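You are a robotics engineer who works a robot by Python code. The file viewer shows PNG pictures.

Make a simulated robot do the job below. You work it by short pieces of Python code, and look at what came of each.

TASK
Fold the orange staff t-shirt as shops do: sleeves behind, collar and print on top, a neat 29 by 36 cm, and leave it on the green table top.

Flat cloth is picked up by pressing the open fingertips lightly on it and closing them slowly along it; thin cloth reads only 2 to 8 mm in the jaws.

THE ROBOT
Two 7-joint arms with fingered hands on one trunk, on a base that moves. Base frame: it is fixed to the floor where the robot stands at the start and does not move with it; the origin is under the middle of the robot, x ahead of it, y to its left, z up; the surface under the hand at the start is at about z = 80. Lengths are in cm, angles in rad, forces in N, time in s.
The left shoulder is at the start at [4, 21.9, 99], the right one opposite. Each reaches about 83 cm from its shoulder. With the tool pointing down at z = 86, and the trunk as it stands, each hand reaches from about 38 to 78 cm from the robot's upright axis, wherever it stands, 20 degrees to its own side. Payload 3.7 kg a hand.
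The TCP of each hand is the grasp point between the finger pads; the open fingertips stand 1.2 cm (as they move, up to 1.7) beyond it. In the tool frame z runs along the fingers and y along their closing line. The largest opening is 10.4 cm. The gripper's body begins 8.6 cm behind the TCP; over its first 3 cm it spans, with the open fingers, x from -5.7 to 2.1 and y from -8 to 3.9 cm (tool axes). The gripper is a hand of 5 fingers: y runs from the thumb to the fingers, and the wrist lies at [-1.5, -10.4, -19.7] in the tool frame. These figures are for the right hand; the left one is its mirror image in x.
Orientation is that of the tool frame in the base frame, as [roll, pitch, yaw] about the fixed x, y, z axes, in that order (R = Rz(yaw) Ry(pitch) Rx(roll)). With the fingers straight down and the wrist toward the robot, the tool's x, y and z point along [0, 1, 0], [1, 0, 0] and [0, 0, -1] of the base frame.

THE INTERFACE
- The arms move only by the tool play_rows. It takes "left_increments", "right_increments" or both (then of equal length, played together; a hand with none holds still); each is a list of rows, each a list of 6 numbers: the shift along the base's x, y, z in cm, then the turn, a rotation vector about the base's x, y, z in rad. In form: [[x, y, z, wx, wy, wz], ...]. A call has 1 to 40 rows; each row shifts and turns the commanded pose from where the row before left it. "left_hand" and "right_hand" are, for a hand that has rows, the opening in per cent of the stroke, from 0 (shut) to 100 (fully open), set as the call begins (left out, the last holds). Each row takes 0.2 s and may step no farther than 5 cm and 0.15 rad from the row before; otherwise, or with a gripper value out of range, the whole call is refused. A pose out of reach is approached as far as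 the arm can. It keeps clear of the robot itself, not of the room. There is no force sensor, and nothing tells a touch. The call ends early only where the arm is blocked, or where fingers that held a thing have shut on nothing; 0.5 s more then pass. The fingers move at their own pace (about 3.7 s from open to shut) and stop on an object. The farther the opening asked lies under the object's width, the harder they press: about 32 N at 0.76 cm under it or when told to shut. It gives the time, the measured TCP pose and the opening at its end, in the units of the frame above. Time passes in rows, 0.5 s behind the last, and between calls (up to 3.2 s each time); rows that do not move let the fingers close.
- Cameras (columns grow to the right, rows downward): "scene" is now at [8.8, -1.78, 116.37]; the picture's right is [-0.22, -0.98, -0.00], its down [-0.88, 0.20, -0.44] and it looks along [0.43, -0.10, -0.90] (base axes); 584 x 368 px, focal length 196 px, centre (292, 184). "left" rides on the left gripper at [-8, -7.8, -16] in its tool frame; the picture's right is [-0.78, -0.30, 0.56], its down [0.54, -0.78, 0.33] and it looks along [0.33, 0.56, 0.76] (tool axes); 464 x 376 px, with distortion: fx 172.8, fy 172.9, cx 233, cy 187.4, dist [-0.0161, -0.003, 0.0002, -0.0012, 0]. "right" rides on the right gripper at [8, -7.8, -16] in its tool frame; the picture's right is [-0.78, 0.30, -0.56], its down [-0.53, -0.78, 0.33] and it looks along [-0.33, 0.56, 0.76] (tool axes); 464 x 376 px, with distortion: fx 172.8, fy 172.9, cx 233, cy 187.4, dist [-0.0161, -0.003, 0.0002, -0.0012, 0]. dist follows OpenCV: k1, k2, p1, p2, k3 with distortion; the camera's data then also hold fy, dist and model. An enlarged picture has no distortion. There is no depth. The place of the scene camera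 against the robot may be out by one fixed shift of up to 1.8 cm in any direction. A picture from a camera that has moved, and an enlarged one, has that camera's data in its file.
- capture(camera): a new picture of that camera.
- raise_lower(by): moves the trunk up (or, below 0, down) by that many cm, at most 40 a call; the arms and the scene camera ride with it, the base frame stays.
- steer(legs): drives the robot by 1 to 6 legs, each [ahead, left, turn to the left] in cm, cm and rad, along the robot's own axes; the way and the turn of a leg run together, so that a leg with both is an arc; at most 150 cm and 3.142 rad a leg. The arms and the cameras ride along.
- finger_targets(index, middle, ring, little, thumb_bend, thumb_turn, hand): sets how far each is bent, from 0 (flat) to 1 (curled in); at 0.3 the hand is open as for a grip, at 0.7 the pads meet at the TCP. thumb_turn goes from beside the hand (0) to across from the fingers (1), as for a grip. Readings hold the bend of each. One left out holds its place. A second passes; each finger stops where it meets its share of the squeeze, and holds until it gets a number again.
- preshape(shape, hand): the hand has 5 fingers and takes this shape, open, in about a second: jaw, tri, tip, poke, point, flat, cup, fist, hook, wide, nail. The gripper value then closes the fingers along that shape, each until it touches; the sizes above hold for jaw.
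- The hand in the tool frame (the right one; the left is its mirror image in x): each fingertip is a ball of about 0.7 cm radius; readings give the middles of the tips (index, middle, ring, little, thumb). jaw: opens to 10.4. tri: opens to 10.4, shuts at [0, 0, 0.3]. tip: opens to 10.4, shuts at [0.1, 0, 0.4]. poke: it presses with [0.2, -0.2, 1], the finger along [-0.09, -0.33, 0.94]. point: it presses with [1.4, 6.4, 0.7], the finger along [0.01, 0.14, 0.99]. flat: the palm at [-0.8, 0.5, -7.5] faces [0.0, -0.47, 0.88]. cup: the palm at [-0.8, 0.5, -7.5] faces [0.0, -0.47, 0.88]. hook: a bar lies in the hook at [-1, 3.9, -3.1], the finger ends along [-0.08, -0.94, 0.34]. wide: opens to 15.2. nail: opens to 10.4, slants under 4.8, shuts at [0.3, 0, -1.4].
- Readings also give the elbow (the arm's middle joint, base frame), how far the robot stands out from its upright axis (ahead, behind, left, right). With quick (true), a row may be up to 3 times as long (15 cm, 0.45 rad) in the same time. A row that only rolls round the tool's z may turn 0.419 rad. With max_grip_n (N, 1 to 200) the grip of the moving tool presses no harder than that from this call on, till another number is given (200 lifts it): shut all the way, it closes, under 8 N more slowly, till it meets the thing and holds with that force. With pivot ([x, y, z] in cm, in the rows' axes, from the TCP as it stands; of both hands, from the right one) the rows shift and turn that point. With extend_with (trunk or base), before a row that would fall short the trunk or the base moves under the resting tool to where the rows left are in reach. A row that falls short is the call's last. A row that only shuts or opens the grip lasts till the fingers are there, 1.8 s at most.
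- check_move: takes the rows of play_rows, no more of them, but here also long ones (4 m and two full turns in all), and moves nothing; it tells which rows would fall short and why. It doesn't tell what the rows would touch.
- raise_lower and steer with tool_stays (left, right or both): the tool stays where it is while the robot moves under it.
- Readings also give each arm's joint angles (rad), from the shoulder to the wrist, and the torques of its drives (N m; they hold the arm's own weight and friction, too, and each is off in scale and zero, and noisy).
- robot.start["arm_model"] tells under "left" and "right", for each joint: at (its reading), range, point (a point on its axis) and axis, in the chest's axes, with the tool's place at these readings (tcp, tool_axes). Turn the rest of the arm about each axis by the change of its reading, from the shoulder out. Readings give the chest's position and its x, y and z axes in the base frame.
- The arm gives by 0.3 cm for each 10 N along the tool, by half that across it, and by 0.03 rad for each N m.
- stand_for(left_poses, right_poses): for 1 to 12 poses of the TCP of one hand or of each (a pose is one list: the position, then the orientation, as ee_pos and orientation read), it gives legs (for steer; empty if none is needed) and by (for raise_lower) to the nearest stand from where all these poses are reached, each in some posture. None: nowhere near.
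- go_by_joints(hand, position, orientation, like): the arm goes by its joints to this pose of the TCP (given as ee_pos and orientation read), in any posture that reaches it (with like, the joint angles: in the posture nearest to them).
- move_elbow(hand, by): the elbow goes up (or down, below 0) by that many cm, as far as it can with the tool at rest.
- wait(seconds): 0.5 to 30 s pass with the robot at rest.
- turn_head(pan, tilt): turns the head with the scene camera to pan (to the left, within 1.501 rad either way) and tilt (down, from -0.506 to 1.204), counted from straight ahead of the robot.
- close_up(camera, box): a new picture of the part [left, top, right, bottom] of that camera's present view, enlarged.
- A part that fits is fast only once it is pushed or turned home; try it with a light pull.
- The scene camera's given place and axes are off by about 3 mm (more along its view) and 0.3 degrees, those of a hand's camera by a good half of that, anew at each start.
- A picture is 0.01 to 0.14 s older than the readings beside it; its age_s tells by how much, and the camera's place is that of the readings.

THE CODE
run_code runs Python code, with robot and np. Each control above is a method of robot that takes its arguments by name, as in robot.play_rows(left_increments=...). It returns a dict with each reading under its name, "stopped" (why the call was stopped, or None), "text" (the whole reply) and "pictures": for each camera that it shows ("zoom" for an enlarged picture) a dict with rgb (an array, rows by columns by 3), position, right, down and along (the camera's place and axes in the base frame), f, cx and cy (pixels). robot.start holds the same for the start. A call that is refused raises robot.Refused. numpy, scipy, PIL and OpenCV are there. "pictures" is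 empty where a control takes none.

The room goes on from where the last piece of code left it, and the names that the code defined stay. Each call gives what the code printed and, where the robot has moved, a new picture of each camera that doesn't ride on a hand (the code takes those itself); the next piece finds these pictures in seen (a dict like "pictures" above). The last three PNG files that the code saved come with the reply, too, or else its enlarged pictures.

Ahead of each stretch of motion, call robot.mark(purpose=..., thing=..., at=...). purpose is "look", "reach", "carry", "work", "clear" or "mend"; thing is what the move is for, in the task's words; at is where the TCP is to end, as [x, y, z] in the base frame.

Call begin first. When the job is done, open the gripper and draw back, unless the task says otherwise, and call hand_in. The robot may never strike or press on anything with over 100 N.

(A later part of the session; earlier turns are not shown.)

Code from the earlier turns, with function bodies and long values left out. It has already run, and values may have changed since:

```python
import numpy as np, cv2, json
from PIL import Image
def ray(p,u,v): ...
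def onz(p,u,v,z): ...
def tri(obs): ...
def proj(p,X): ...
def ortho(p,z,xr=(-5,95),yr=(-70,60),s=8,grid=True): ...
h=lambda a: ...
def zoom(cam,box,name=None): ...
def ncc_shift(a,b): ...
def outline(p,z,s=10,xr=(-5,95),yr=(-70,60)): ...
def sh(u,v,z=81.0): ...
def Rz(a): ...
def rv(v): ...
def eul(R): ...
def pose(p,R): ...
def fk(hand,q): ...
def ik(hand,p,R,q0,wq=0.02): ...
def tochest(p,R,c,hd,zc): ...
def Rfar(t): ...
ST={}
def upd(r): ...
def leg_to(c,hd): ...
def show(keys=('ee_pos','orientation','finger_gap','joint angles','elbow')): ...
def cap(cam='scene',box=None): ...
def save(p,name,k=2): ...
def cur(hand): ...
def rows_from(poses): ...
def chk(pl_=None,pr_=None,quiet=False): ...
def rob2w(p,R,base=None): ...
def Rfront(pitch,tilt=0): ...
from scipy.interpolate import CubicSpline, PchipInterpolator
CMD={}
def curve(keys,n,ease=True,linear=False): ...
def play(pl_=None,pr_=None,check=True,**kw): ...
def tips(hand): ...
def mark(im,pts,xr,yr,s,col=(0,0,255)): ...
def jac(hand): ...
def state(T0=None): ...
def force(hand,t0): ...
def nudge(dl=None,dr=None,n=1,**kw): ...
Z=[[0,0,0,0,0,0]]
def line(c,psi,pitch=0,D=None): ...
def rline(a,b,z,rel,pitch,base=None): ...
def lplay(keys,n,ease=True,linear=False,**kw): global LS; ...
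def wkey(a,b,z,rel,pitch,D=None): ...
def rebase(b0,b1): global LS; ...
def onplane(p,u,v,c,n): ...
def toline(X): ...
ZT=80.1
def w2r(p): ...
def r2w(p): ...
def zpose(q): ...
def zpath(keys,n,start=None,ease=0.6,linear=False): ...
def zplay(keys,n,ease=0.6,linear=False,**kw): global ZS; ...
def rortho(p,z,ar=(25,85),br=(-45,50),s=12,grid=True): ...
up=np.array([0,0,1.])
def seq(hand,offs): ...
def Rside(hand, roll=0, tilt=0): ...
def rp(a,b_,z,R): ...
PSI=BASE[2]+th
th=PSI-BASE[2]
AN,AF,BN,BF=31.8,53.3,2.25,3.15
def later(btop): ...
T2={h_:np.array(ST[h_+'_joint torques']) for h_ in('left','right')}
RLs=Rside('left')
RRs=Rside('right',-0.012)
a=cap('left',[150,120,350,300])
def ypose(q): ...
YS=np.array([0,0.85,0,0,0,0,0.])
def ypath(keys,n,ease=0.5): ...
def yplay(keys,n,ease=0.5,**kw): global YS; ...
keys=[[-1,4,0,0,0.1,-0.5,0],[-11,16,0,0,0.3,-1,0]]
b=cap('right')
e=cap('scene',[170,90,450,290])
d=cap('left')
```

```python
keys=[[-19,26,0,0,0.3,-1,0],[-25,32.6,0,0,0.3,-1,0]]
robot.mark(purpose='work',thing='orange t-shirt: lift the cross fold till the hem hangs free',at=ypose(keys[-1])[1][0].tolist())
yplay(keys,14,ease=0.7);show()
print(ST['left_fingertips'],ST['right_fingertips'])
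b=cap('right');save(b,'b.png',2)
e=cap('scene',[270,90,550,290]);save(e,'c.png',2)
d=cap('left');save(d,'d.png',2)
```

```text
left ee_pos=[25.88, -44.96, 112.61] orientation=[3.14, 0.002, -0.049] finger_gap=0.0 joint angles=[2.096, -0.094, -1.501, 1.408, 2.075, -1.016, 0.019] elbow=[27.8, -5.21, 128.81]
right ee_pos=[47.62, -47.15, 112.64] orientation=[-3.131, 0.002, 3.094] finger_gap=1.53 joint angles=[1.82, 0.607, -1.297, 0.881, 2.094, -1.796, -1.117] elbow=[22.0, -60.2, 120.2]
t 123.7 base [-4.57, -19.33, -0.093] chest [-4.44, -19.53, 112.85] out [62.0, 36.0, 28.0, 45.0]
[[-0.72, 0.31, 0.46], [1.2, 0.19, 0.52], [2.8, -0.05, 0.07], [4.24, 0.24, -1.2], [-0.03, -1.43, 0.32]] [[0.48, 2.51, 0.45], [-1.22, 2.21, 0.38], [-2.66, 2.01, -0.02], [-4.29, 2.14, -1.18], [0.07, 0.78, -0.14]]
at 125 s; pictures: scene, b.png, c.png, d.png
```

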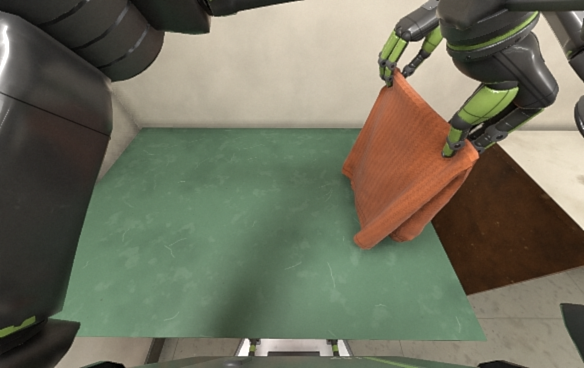

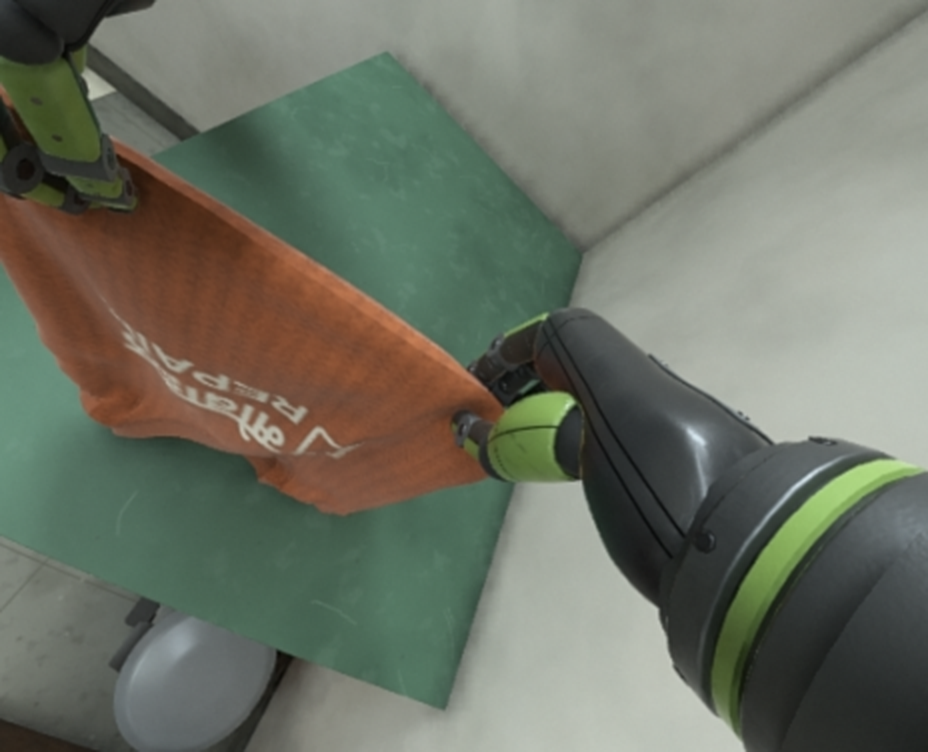

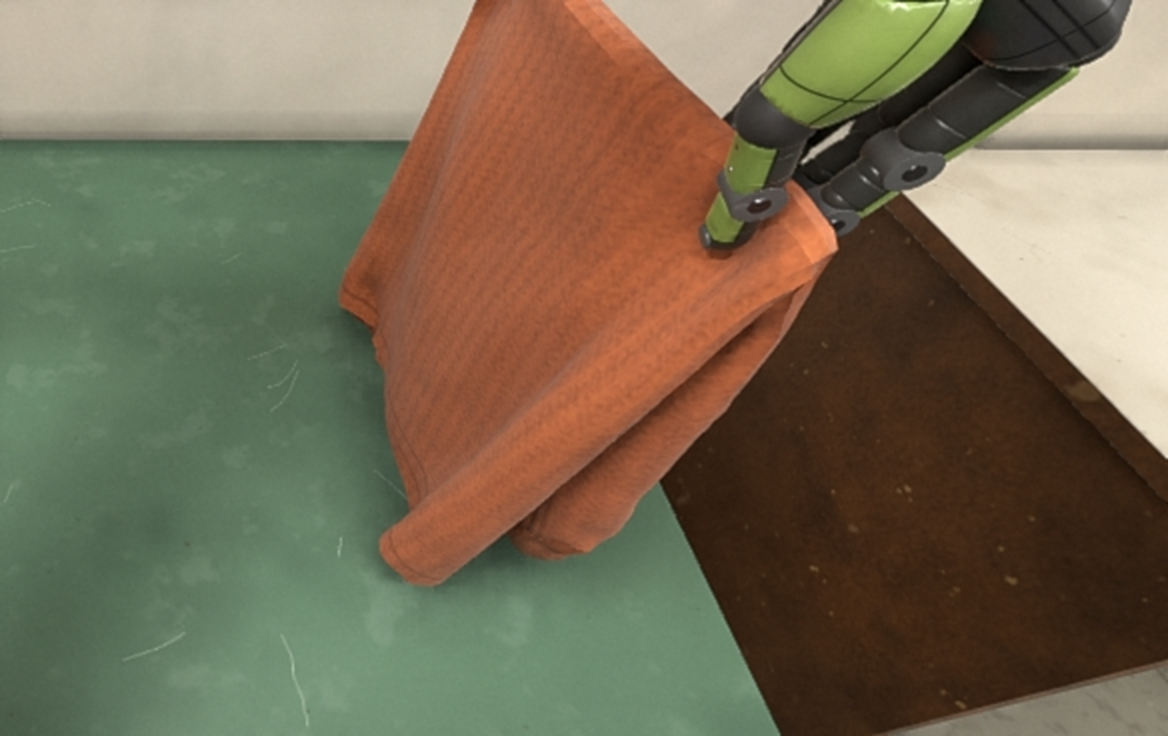

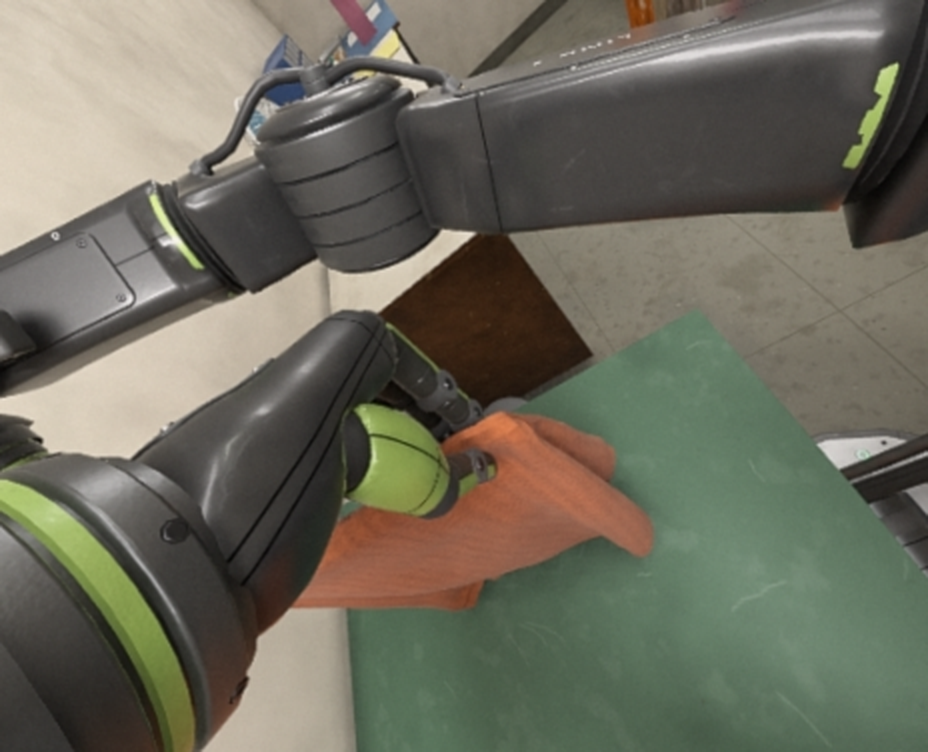

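```python
def T(obs):
    X,er=tri([(p,h(u),h(v)) for p,u,v in obs]);return np.round(w2r(X),1),er
print('near hem',T([(e,385,550),(d,645,556)]))
print('far hem',T([(e,342,305),(d,472,608)]))
print('grips',w2r(tips('left')[[0,4]].mean(0)),w2r(tips('right')[[0,4]].mean(0)))
for z in (80.5,82,84):
    print(z,'R cam',[np.round(w2r(onz(b,h(u),h(v),z)),1).tolist() for u,v in((85,410),(120,435),(245,455),(262,482),(340,514))])
    print(z,'S cam',[np.round(w2r(onz(e,h(u),h(v),z)),1).tolist() for u,v in((385,550),(430,586),(520,545),(590,550),(342,305),(385,400))])
z_=cap('right',[20,150,200,296]);save(z_,'b.png',2)
z_=cap('scene',[330,190,450,266]);save(z_,'c.png',2)
z_=cap('left',[210,190,350,320]);save(z_,'d.png',2)
```

```text
near hem (array([ 31.7, -14.9,  83.7]), [0.44, 0.44])
far hem (array([ 54. , -15.3,  84.6]), [0.55, 0.55])
grips [ 32.29854736 -22.14916554 112.21985939] [ 54.19903682 -21.22399758 112.46703445]
80.5 R cam [[30.4, -27.2, 80.5], [34.3, -27.7, 80.5], [45.0, -23.9, 80.5], [48.3, -25.6, 80.5], [58.4, -24.8, 80.5]]
80.5 S cam [[32.6, -16.2, 80.5], [29.9, -18.9, 80.5], [33.1, -26.4, 80.5], [32.7, -31.4, 80.5], [57.0, -16.9, 80.5], [46.1, -18.9, 80.5]]
82 R cam [[30.9, -27.3, 82.0], [34.6, -27.8, 82.0], [45.1, -24.1, 82.0], [48.3, -25.7, 82.0], [58.0, -25.0, 82.0]]
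82 S cam [[32.0, -15.7, 82.0], [29.4, -18.3, 82.0], [32.4, -25.6, 82.0], [32.1, -30.5, 82.0], [55.6, -16.4, 82.0], [45.0, -18.3, 82.0]]
84 R cam [[31.6, -27.4, 84.0], [35.2, -28.0, 84.0], [45.2, -24.4, 84.0], [48.2, -26.0, 84.0], [57.5, -25.3, 84.0]]
84 S cam [[31.2, -15.0, 84.0], [28.7, -17.6, 84.0], [31.6, -24.5, 84.0], [31.2, -29.2, 84.0], [53.8, -15.7, 84.0], [43.7, -17.5, 84.0]]
at 125 s; pictures: b.png, c.png, d.png
```

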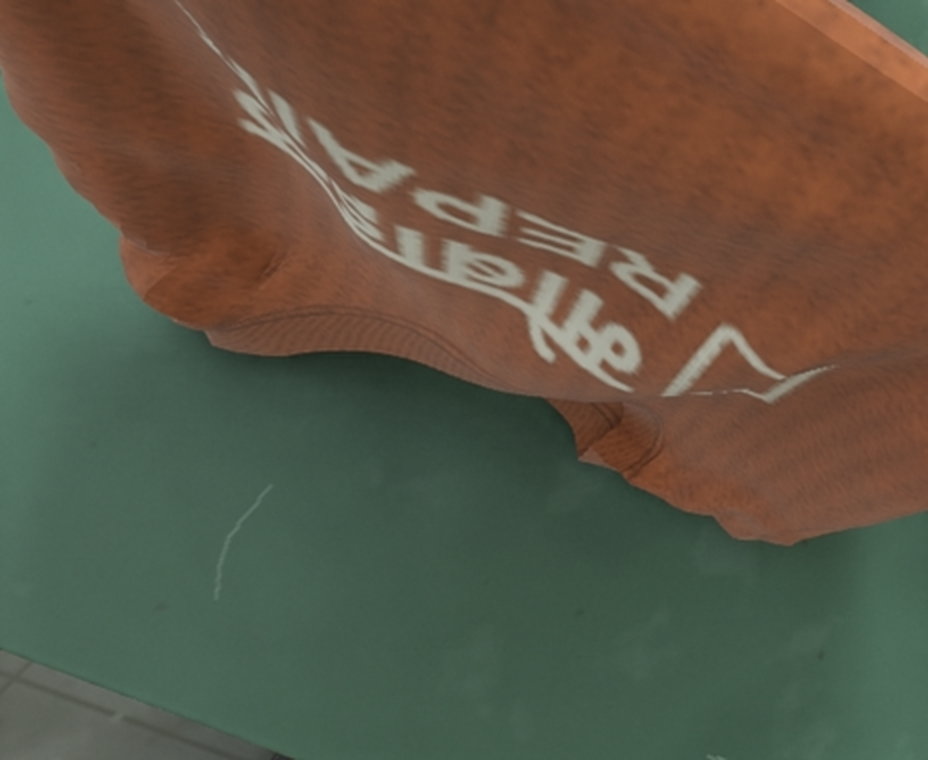

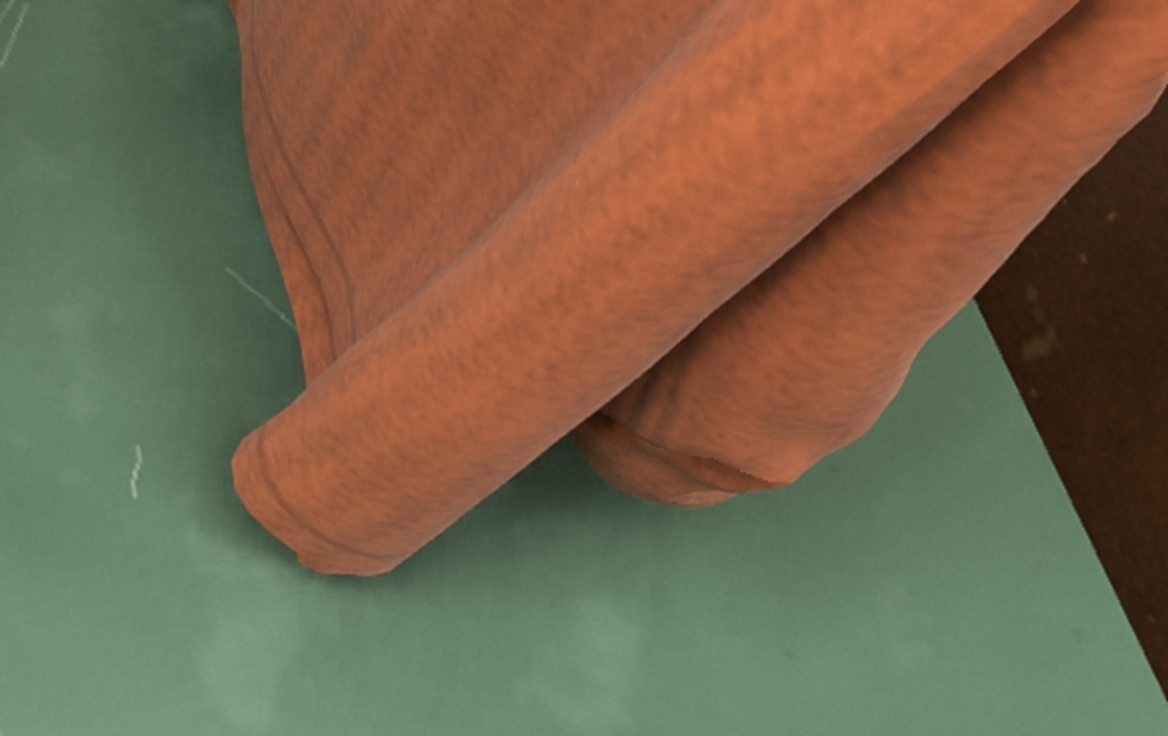

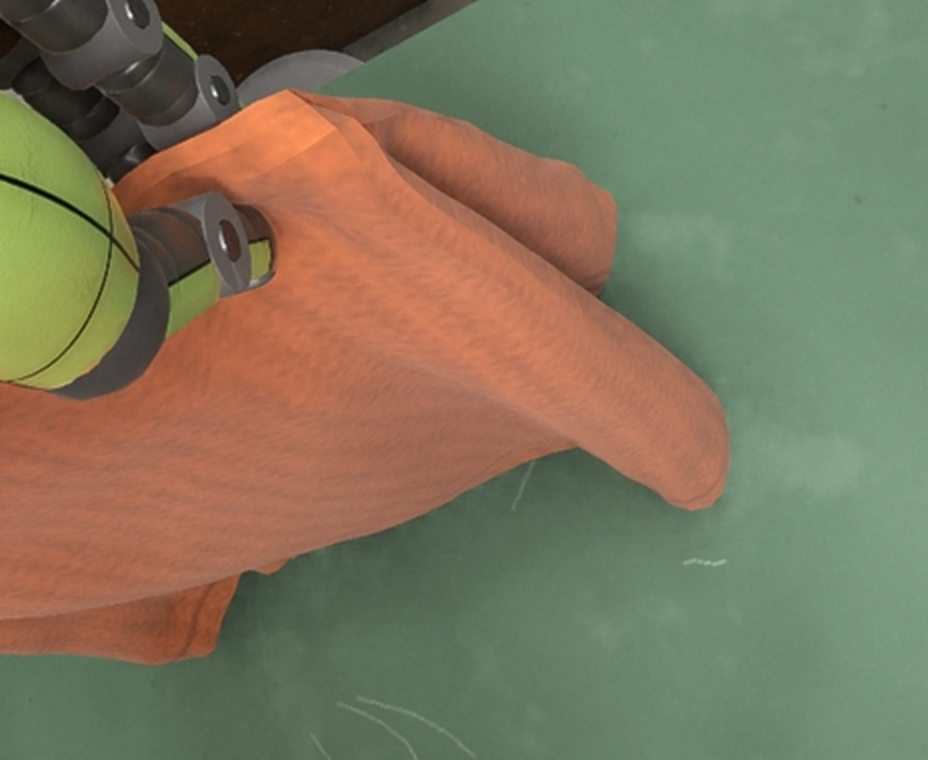

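```python
for send,ro,le in ((17,0.1,-0.25),(17,0.2,-0.2),(18,0.25,-0.15),(20,0.3,-0.1)):
    keys=[[-22.3,28.9,0,0,0.3,-1,0],[-10,27.6,0,0,0.3,-1,0],[3,15.5,ro/2,le/2,0.3,-1,0],[send,3.2,ro,le,0.3,-1,0]]
    P=ypath(keys,28);print(send,ro,le,end=' ');chk([p[0] for p in P[1:]],[p[1] for p in P[1:]])
```

```text
17 0.1 -0.25 right hand would fall short: row 28 (row 28: joint 2 at its end (1 is at the shoulder); short by 1.1 cm and 0.0 rad; no clear posture reaches the last pose from here; it does with the base 10.0 cm ahead and 0.0 to the left; it does with the tool turned by [0.175, -0.192, 0.035] rad about the base axes; with extend_with the robot looks for a place from which the rows are in reach)
17 0.2 -0.2 every row is in reach
18 0.25 -0.15 every row is in reach
20 0.3 -0.1 every row is in reach
at 125 s; pictures: scene
```

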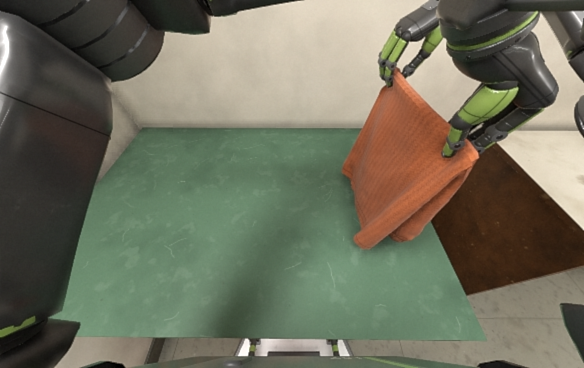

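```python
keys=[[-22.3,28.9,0,0,0.3,-1,0],[-10,27.6,0,0,0.3,-1,0],[-3.5,22,0.05,-0.05,0.3,-1,0]]
robot.mark(purpose='work',thing='orange t-shirt: lay the hem half down behind the front',at=ypose(keys[-1])[1][0].tolist())
yplay(keys,16,ease=0.5);show()
b=cap('right');save(b,'b.png',2)
e=cap('scene',[220,100,460,270]);save(e,'c.png',2)
d=cap('left');save(d,'d.png',2)
```

```text
left ee_pos=[26.96, -23.39, 102.1] orientation=[3.044, 0.002, -0.049] finger_gap=0.0 joint angles=[1.899, 0.674, -1.635, 2.189, 1.888, -0.796, -0.042] elbow=[27.41, 18.1, 121.22]
right ee_pos=[48.7, -25.51, 102.12] orientation=[-3.129, -0.002, 3.093] finger_gap=1.53 joint angles=[1.641, 0.351, -1.37, 1.162, 1.99, -1.351, -0.792] elbow=[26.79, -53.22, 115.5]
t 128.9 base [-4.57, -19.33, -0.093] chest [-4.41, -19.3, 112.86] out [61.0, 36.0, 46.0, 38.0]
at 129 s; pictures: scene, b.png, c.png, d.png
```

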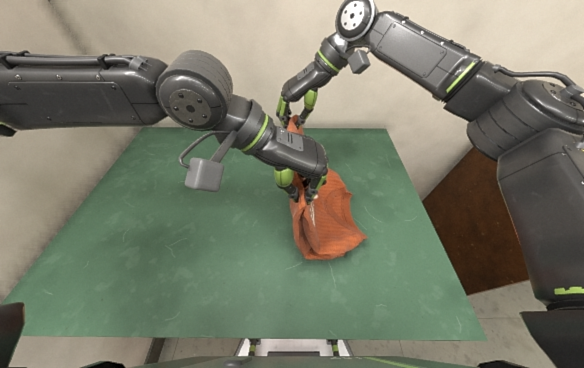

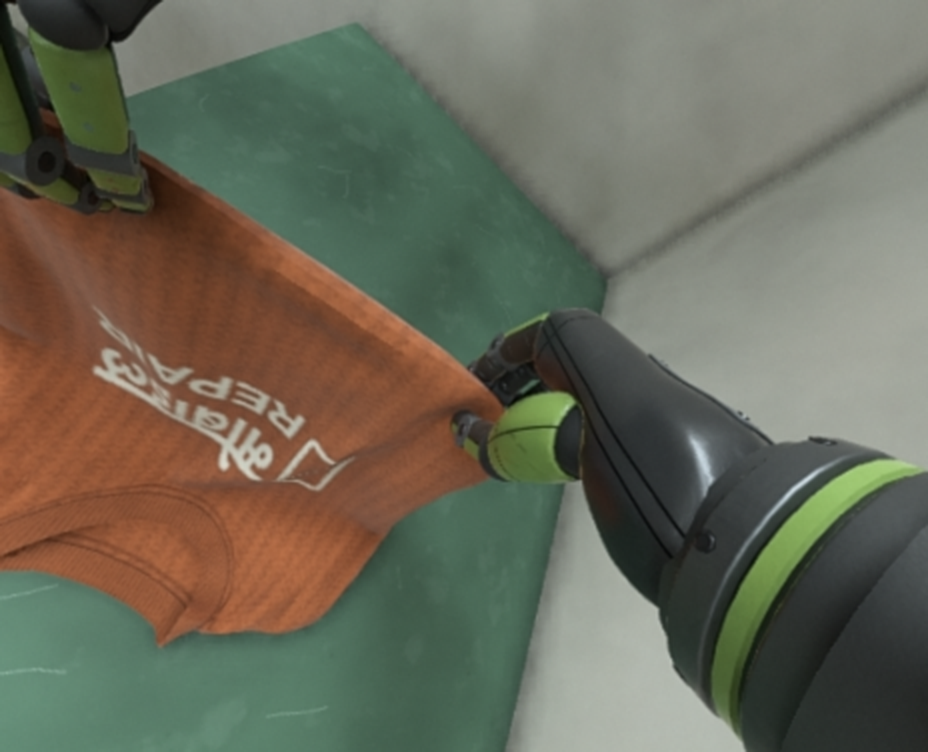

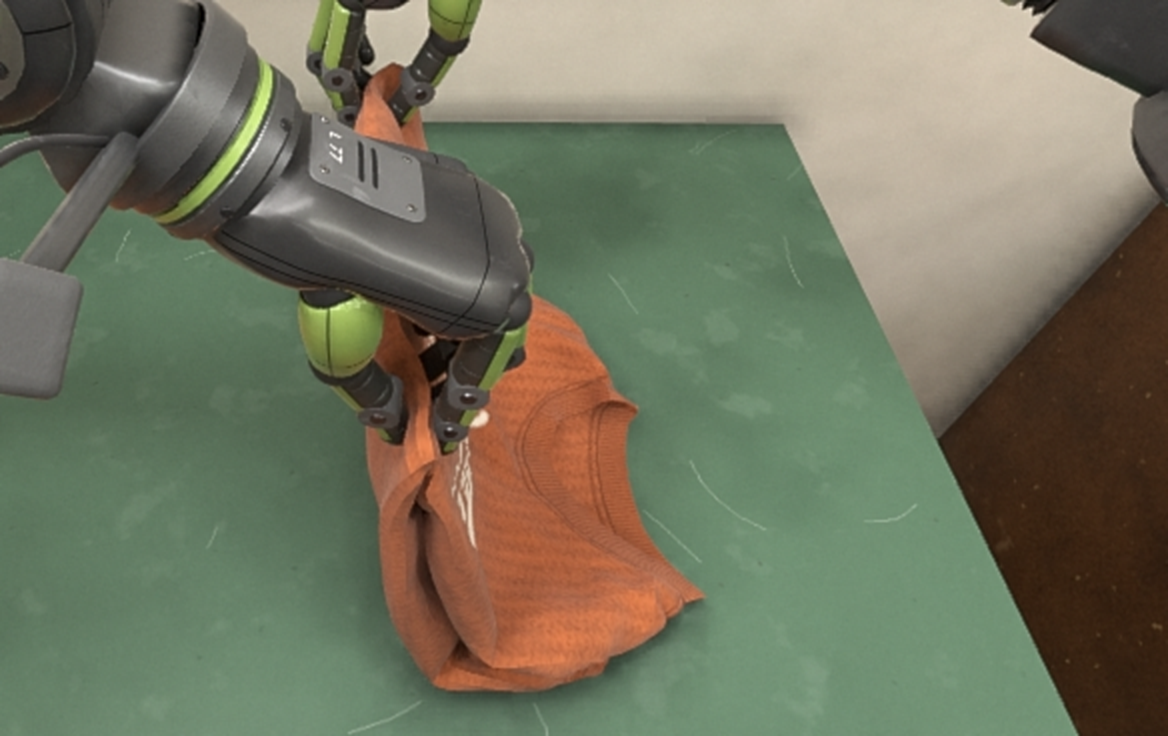

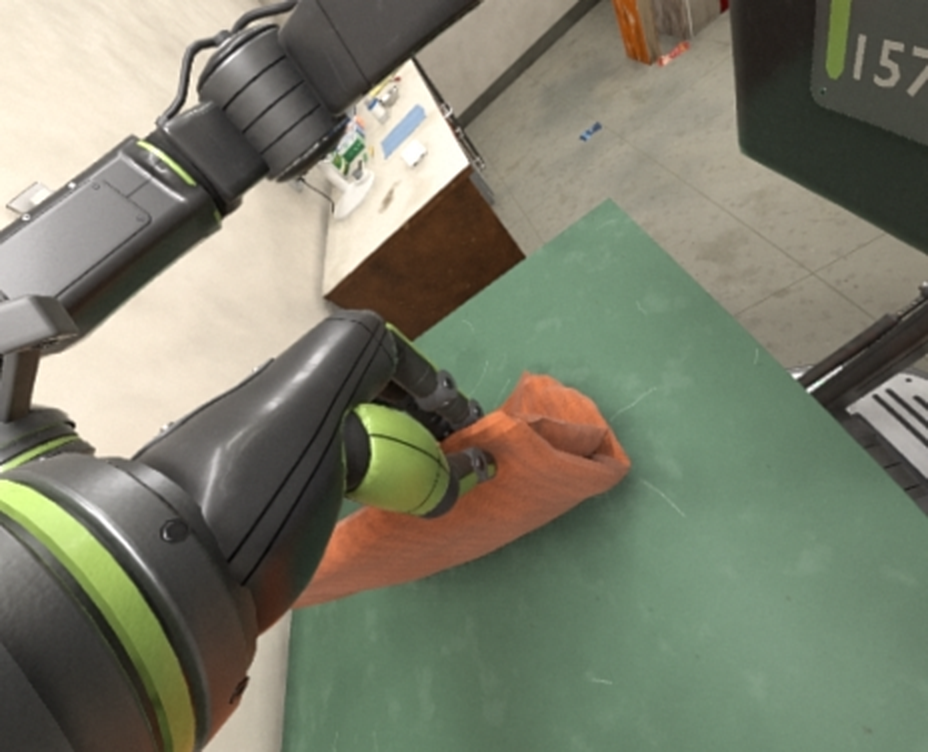

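```python
keys=[[7,12.5,0.12,-0.12,0.3,-1,0],[17,3.4,0.2,-0.2,0.3,-1,0]]
robot.mark(purpose='work',thing='orange t-shirt: lay the front down on the hem half',at=ypose(keys[-1])[1][0].tolist())
yplay(keys,17,ease=0.6);show()
b=cap('right');save(b,'b.png',2)
c=cap('scene');e=cap('scene',[160,120,400,290]);save(e,'c.png',2)
Image.fromarray(rortho(c,82.0,(15,75))).save('a.png')
d=cap('left')
```

```text
left ee_pos=[27.95, -2.92, 83.39] orientation=[2.744, -0.003, -0.054] finger_gap=0.0 joint angles=[1.145, 1.398, -1.653, 2.066, 2.464, -0.719, -1.593] elbow=[10.59, 32.39, 109.72]
right ee_pos=[49.76, -5.05, 83.45] orientation=[-3.13, 0.002, 3.089] finger_gap=1.53 joint angles=[1.354, -0.279, -1.463, 0.536, 1.826, -1.056, -0.949] elbow=[27.5, -33.48, 106.71]
t 133.1 base [-4.57, -19.34, -0.093] chest [-4.5, -19.05, 112.84] out [60.0, 36.0, 60.0, 28.0]
at 133 s; pictures: scene, b.png, c.png, a.png
```

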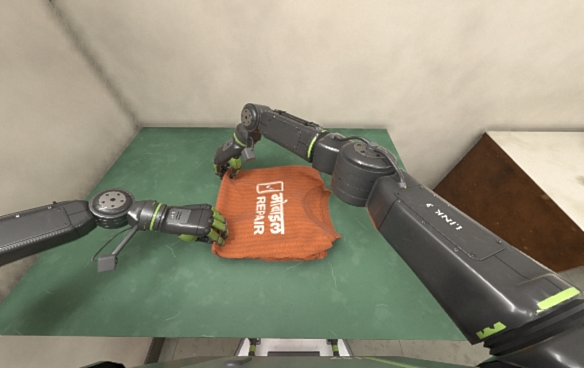

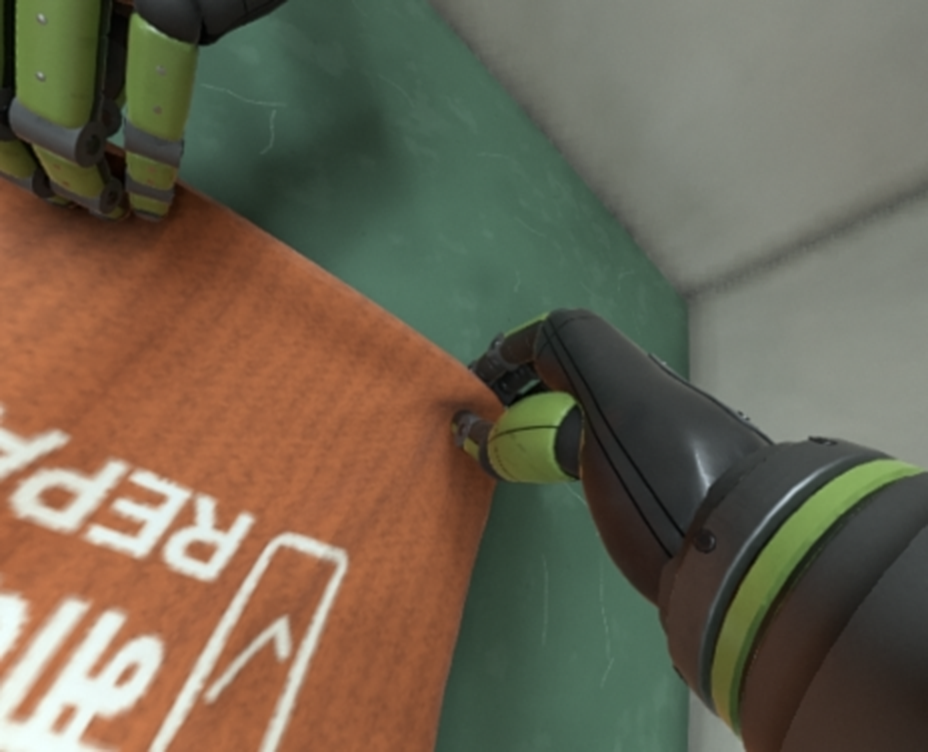

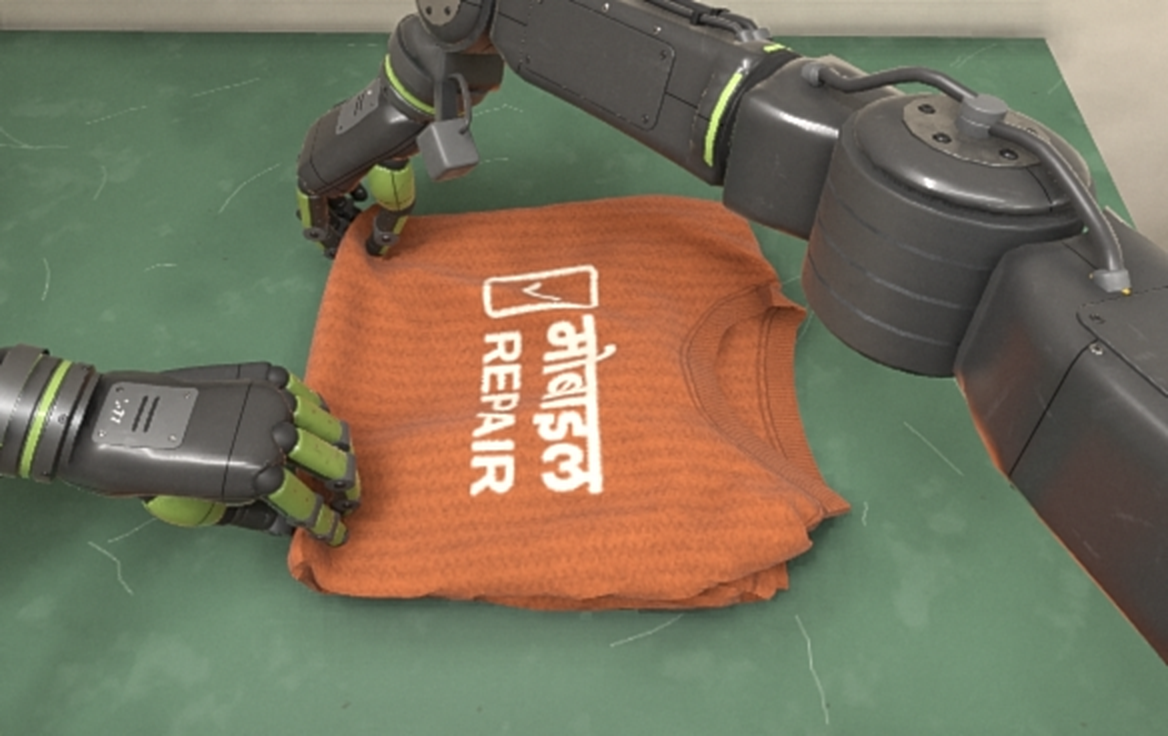

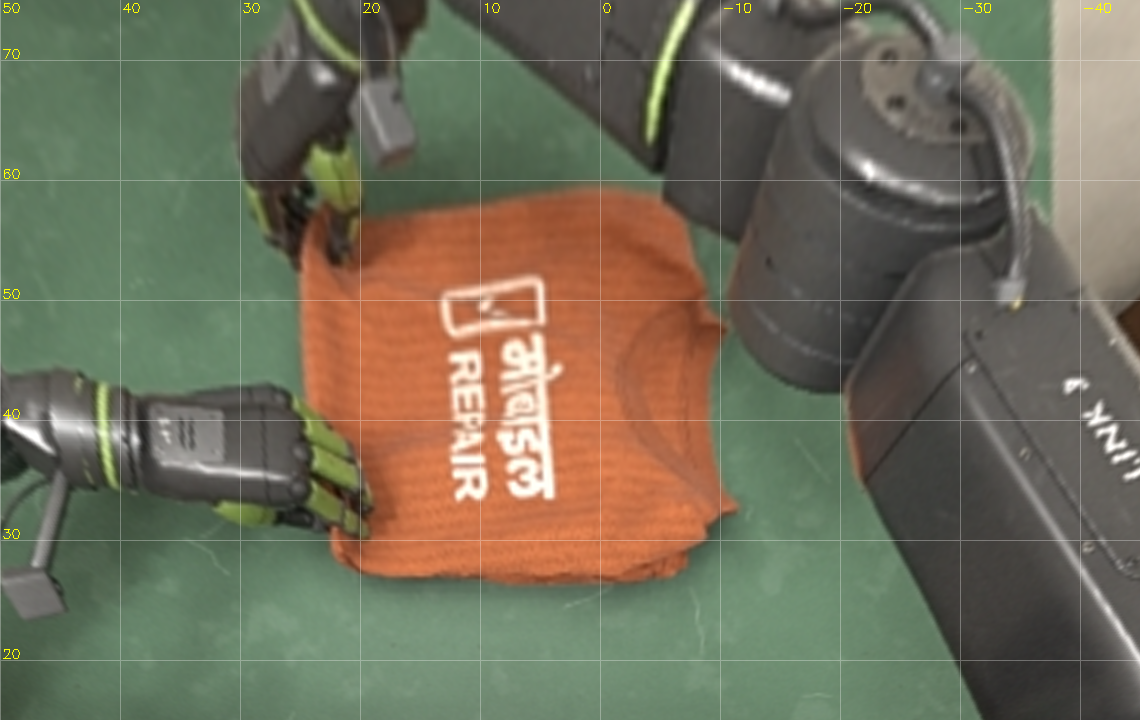

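```python
sb=Rz(PSI)[:,1]
offs=[0*up,0*up,0*up,0.1*up+0.3*sb,0.5*up+0.9*sb,1.3*up+1.5*sb,2.6*up+1.9*sb,4.3*up+2.0*sb]
pl_=seq('left',[o+(o@sb)*0.5*sb for o in offs]);pr_=seq('right',offs)
pl_+=curve([pl_[-1],(pl_[-1][0]+7*up+3*sb,pl_[-1][1]),rp(38,36,103,Rz(0.5)@Rside('left',0.1))],16,ease=False)[1:]
pr_+=curve([pr_[-1],(pr_[-1][0]+7*up-2*sb,pr_[-1][1]),rp(45,-19,103,Rz(-0.5)@Rside('right',0))],16,ease=False)[1:]
print(np.abs(rows_from(pl_)).max(0).round(2),np.abs(rows_from(pr_)).max(0).round(2))
robot.mark(purpose='clear',thing='orange t-shirt: let go and draw back',at=pr_[-1][0].tolist())
r=play(pl_,pr_,left_hand=70,right_hand=70);show()
c=cap('scene');e=cap('scene',[170,130,380,280]);save(e,'c.png',2)
b=cap('right');d=cap('left')
Image.fromarray(rortho(b,82.0,(15,75))).save('b.png');Image.fromarray(rortho(d,82.0,(15,75))).save('d.png')
```

```text
[1.13 0.9  2.12 0.02 0.   0.04] [1.44 4.09 3.9  0.   0.   0.04]
left ee_pos=[36.58, 12.98, 102.93] orientation=[3.037, 0.002, 0.445] finger_gap=7.12 joint angles=[1.491, 1.58, -1.204, 1.868, 2.157, -1.279, -0.742] elbow=[5.71, 33.59, 113.49]
right ee_pos=[38.49, -42.48, 103.01] orientation=[-3.138, 0.002, 2.593] finger_gap=7.18 joint angles=[1.717, 1.065, -1.428, 1.864, 1.904, -1.192, -0.304] elbow=[11.78, -69.69, 115.71]
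t 139.7 base [-4.57, -19.33, -0.093] chest [-4.57, -19.23, 112.84] out [52.0, 36.0, 60.0, 55.0]
at 140 s; pictures: scene, c.png, b.png, d.png
```

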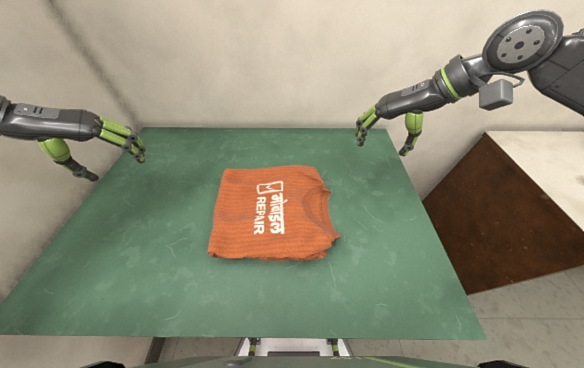

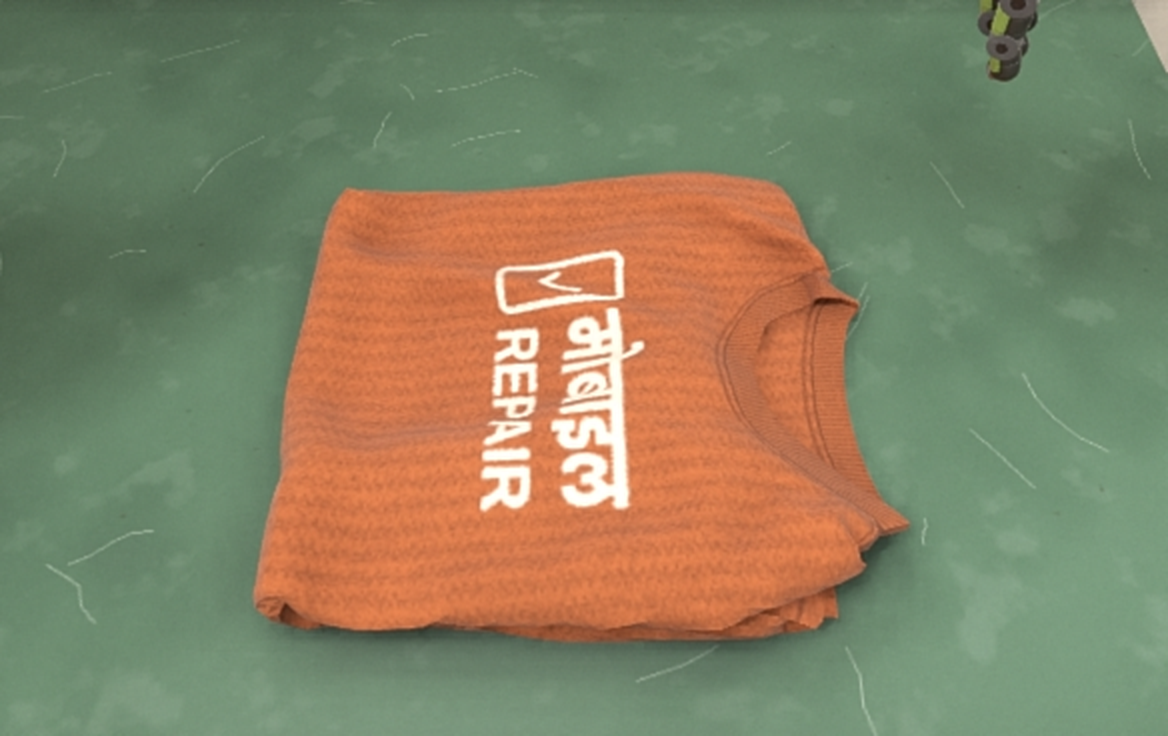

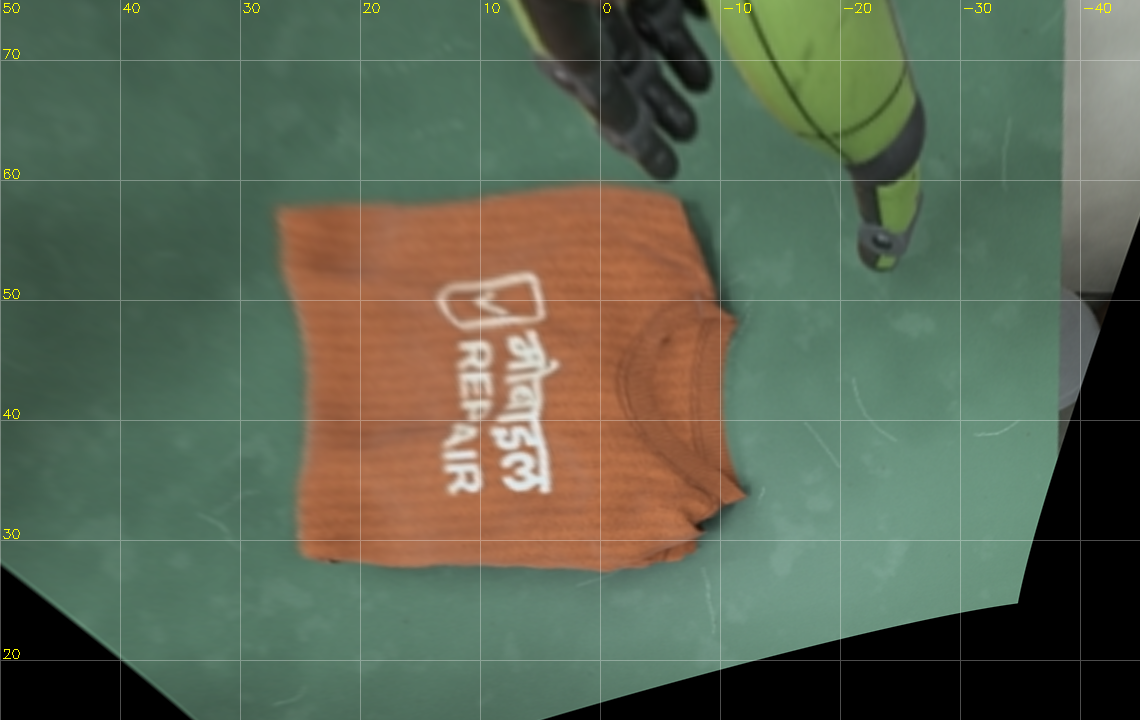

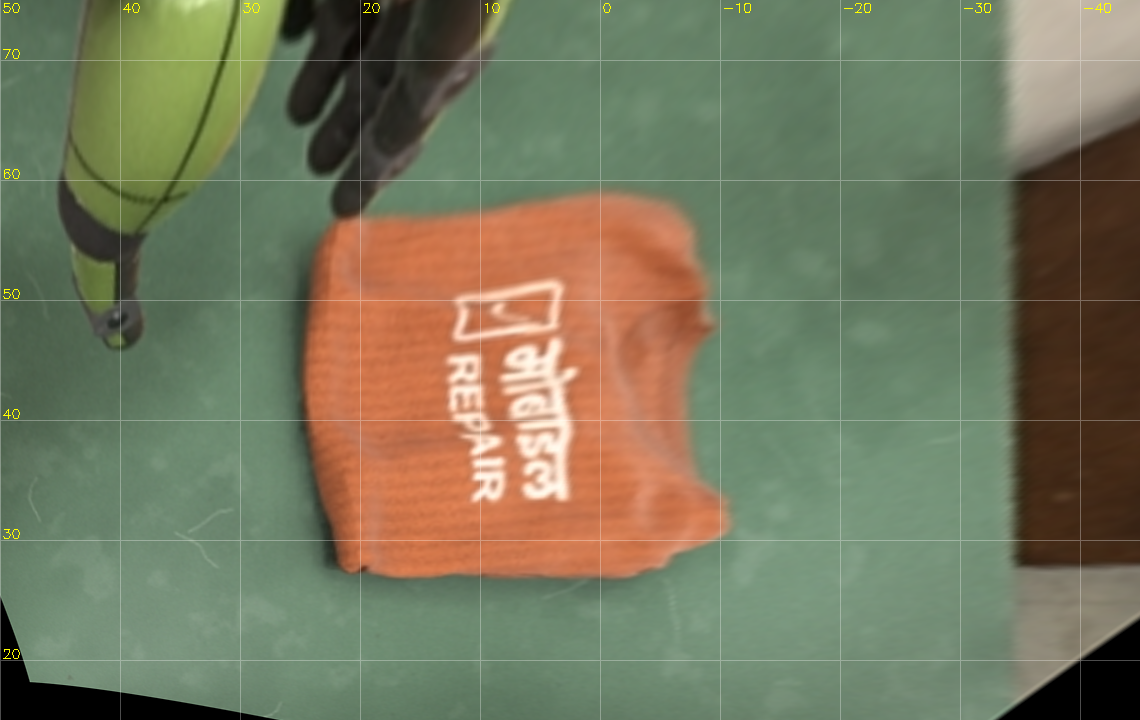

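```python
def boxfor(p,m=6):
    P=np.array([r2w([a,b_,z]) for a in(24,62) for b_ in(-14,29) for z in(80,85)]);u,v,_=proj(p,P)
    W=p['rgb'].shape[1];H=p['rgb'].shape[0]
    return [max(0,u.min()),max(0,v.min()),min(W,u.max()),min(H,v.max())]
zb=cap('right',boxfor(b));zd=cap('left',boxfor(d));zs=cap('scene',boxfor(c))
save(zb,'b.png',2);save(zd,'d.png',2)
# align the cameras on the table's scratches
ar,br,S=(15,70),(-30,40),10
def hp(p,z):
    g=cv2.cvtColor(rortho(p,z,ar,br,S,False),cv2.COLOR_RGB2GRAY).astype(np.float32);return g-cv2.GaussianBlur(g,(0,0),6)
def sil(p,z):
    im=rortho(p,z,ar,br,S,False).astype(int);return (im[...,0]-im[...,1])>18
acc=None
for z in np.arange(80.4,84.1,0.4):
    m=sil(zb,z)&sil(zd,z)&sil(zs,z)
    m=cv2.morphologyEx(m.astype(np.uint8),cv2.MORPH_CLOSE,np.ones((15,15),np.uint8))
    cn=max(cv2.findContours(m,cv2.RETR_EXTERNAL,cv2.CHAIN_APPROX_NONE)[0],key=cv2.contourArea)
    m=cv2.drawContours(np.zeros_like(m),[cn],-1,1,-1)
    rr_=cv2.minAreaRect(cn);print(round(z,1),np.round(np.array(rr_[1])/S,1),round(rr_[2],1),round(m.sum()/(rr_[1][0]*rr_[1][1]),2))
    acc=m if acc is None else acc|m
cn=max(cv2.findContours(acc,cv2.RETR_EXTERNAL,cv2.CHAIN_APPROX_NONE)[0],key=cv2.contourArea);rr_=cv2.minAreaRect(cn);print('all',np.array(rr_[1])/S,rr_[2],acc.sum()/(rr_[1][0]*rr_[1][1]))
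print('widths',[(br[1]-j/S,acc[:,j].sum()/S) for j in range(180,480,40)])
print('lengths',[(ar[1]-i/S,acc[i].sum()/S) for i in range(140,420,30)])
im=rortho(zs,82.2,ar,br,S);cv2.drawContours(im,[cn],-1,(0,0,255),1);save(im,'a.png',1.5)
```

```text
80.4 [32.9 35.3] 87.4 0.87
80.8 [32.5 35.6] 86.8 0.86
81.2 [32.1 35.3] 86.2 0.87
81.6 [31.7 34.9] 86.1 0.87
82.0 [31.3 34.2] 85.7 0.88
82.4 [31.  33.3] 86.0 0.89
82.8 [30.5 32.4] 85.5 0.89
83.2 [30.2 31.7] 85.5 0.89
83.6 [29.7 30.9] 85.7 0.88
84.0 [29.4 30.2] 85.6 0.87
all [32.90368652 35.89964294] 87.0262680053711 0.8725645965899556
widths [(22.0, np.float64(28.9)), (18.0, np.float64(30.6)), (14.0, np.float64(30.5)), (10.0, np.float64(30.9)), (6.0, np.float64(31.7)), (2.0, np.float64(32.4)), (-2.0, np.float64(32.8)), (-6.0, np.float64(31.1))]
lengths [(56.0, np.float64(30.3)), (53.0, np.float64(32.9)), (50.0, np.float64(34.1)), (47.0, np.float64(34.8)), (44.0, np.float64(33.9)), (41.0, np.float64(33.6)), (38.0, np.float64(33.5)), (35.0, np.float64(34.3)), (32.0, np.float64(32.3)), (29.0, np.float64(30.1))]
at 140 s; pictures: b.png, d.png, a.png
```

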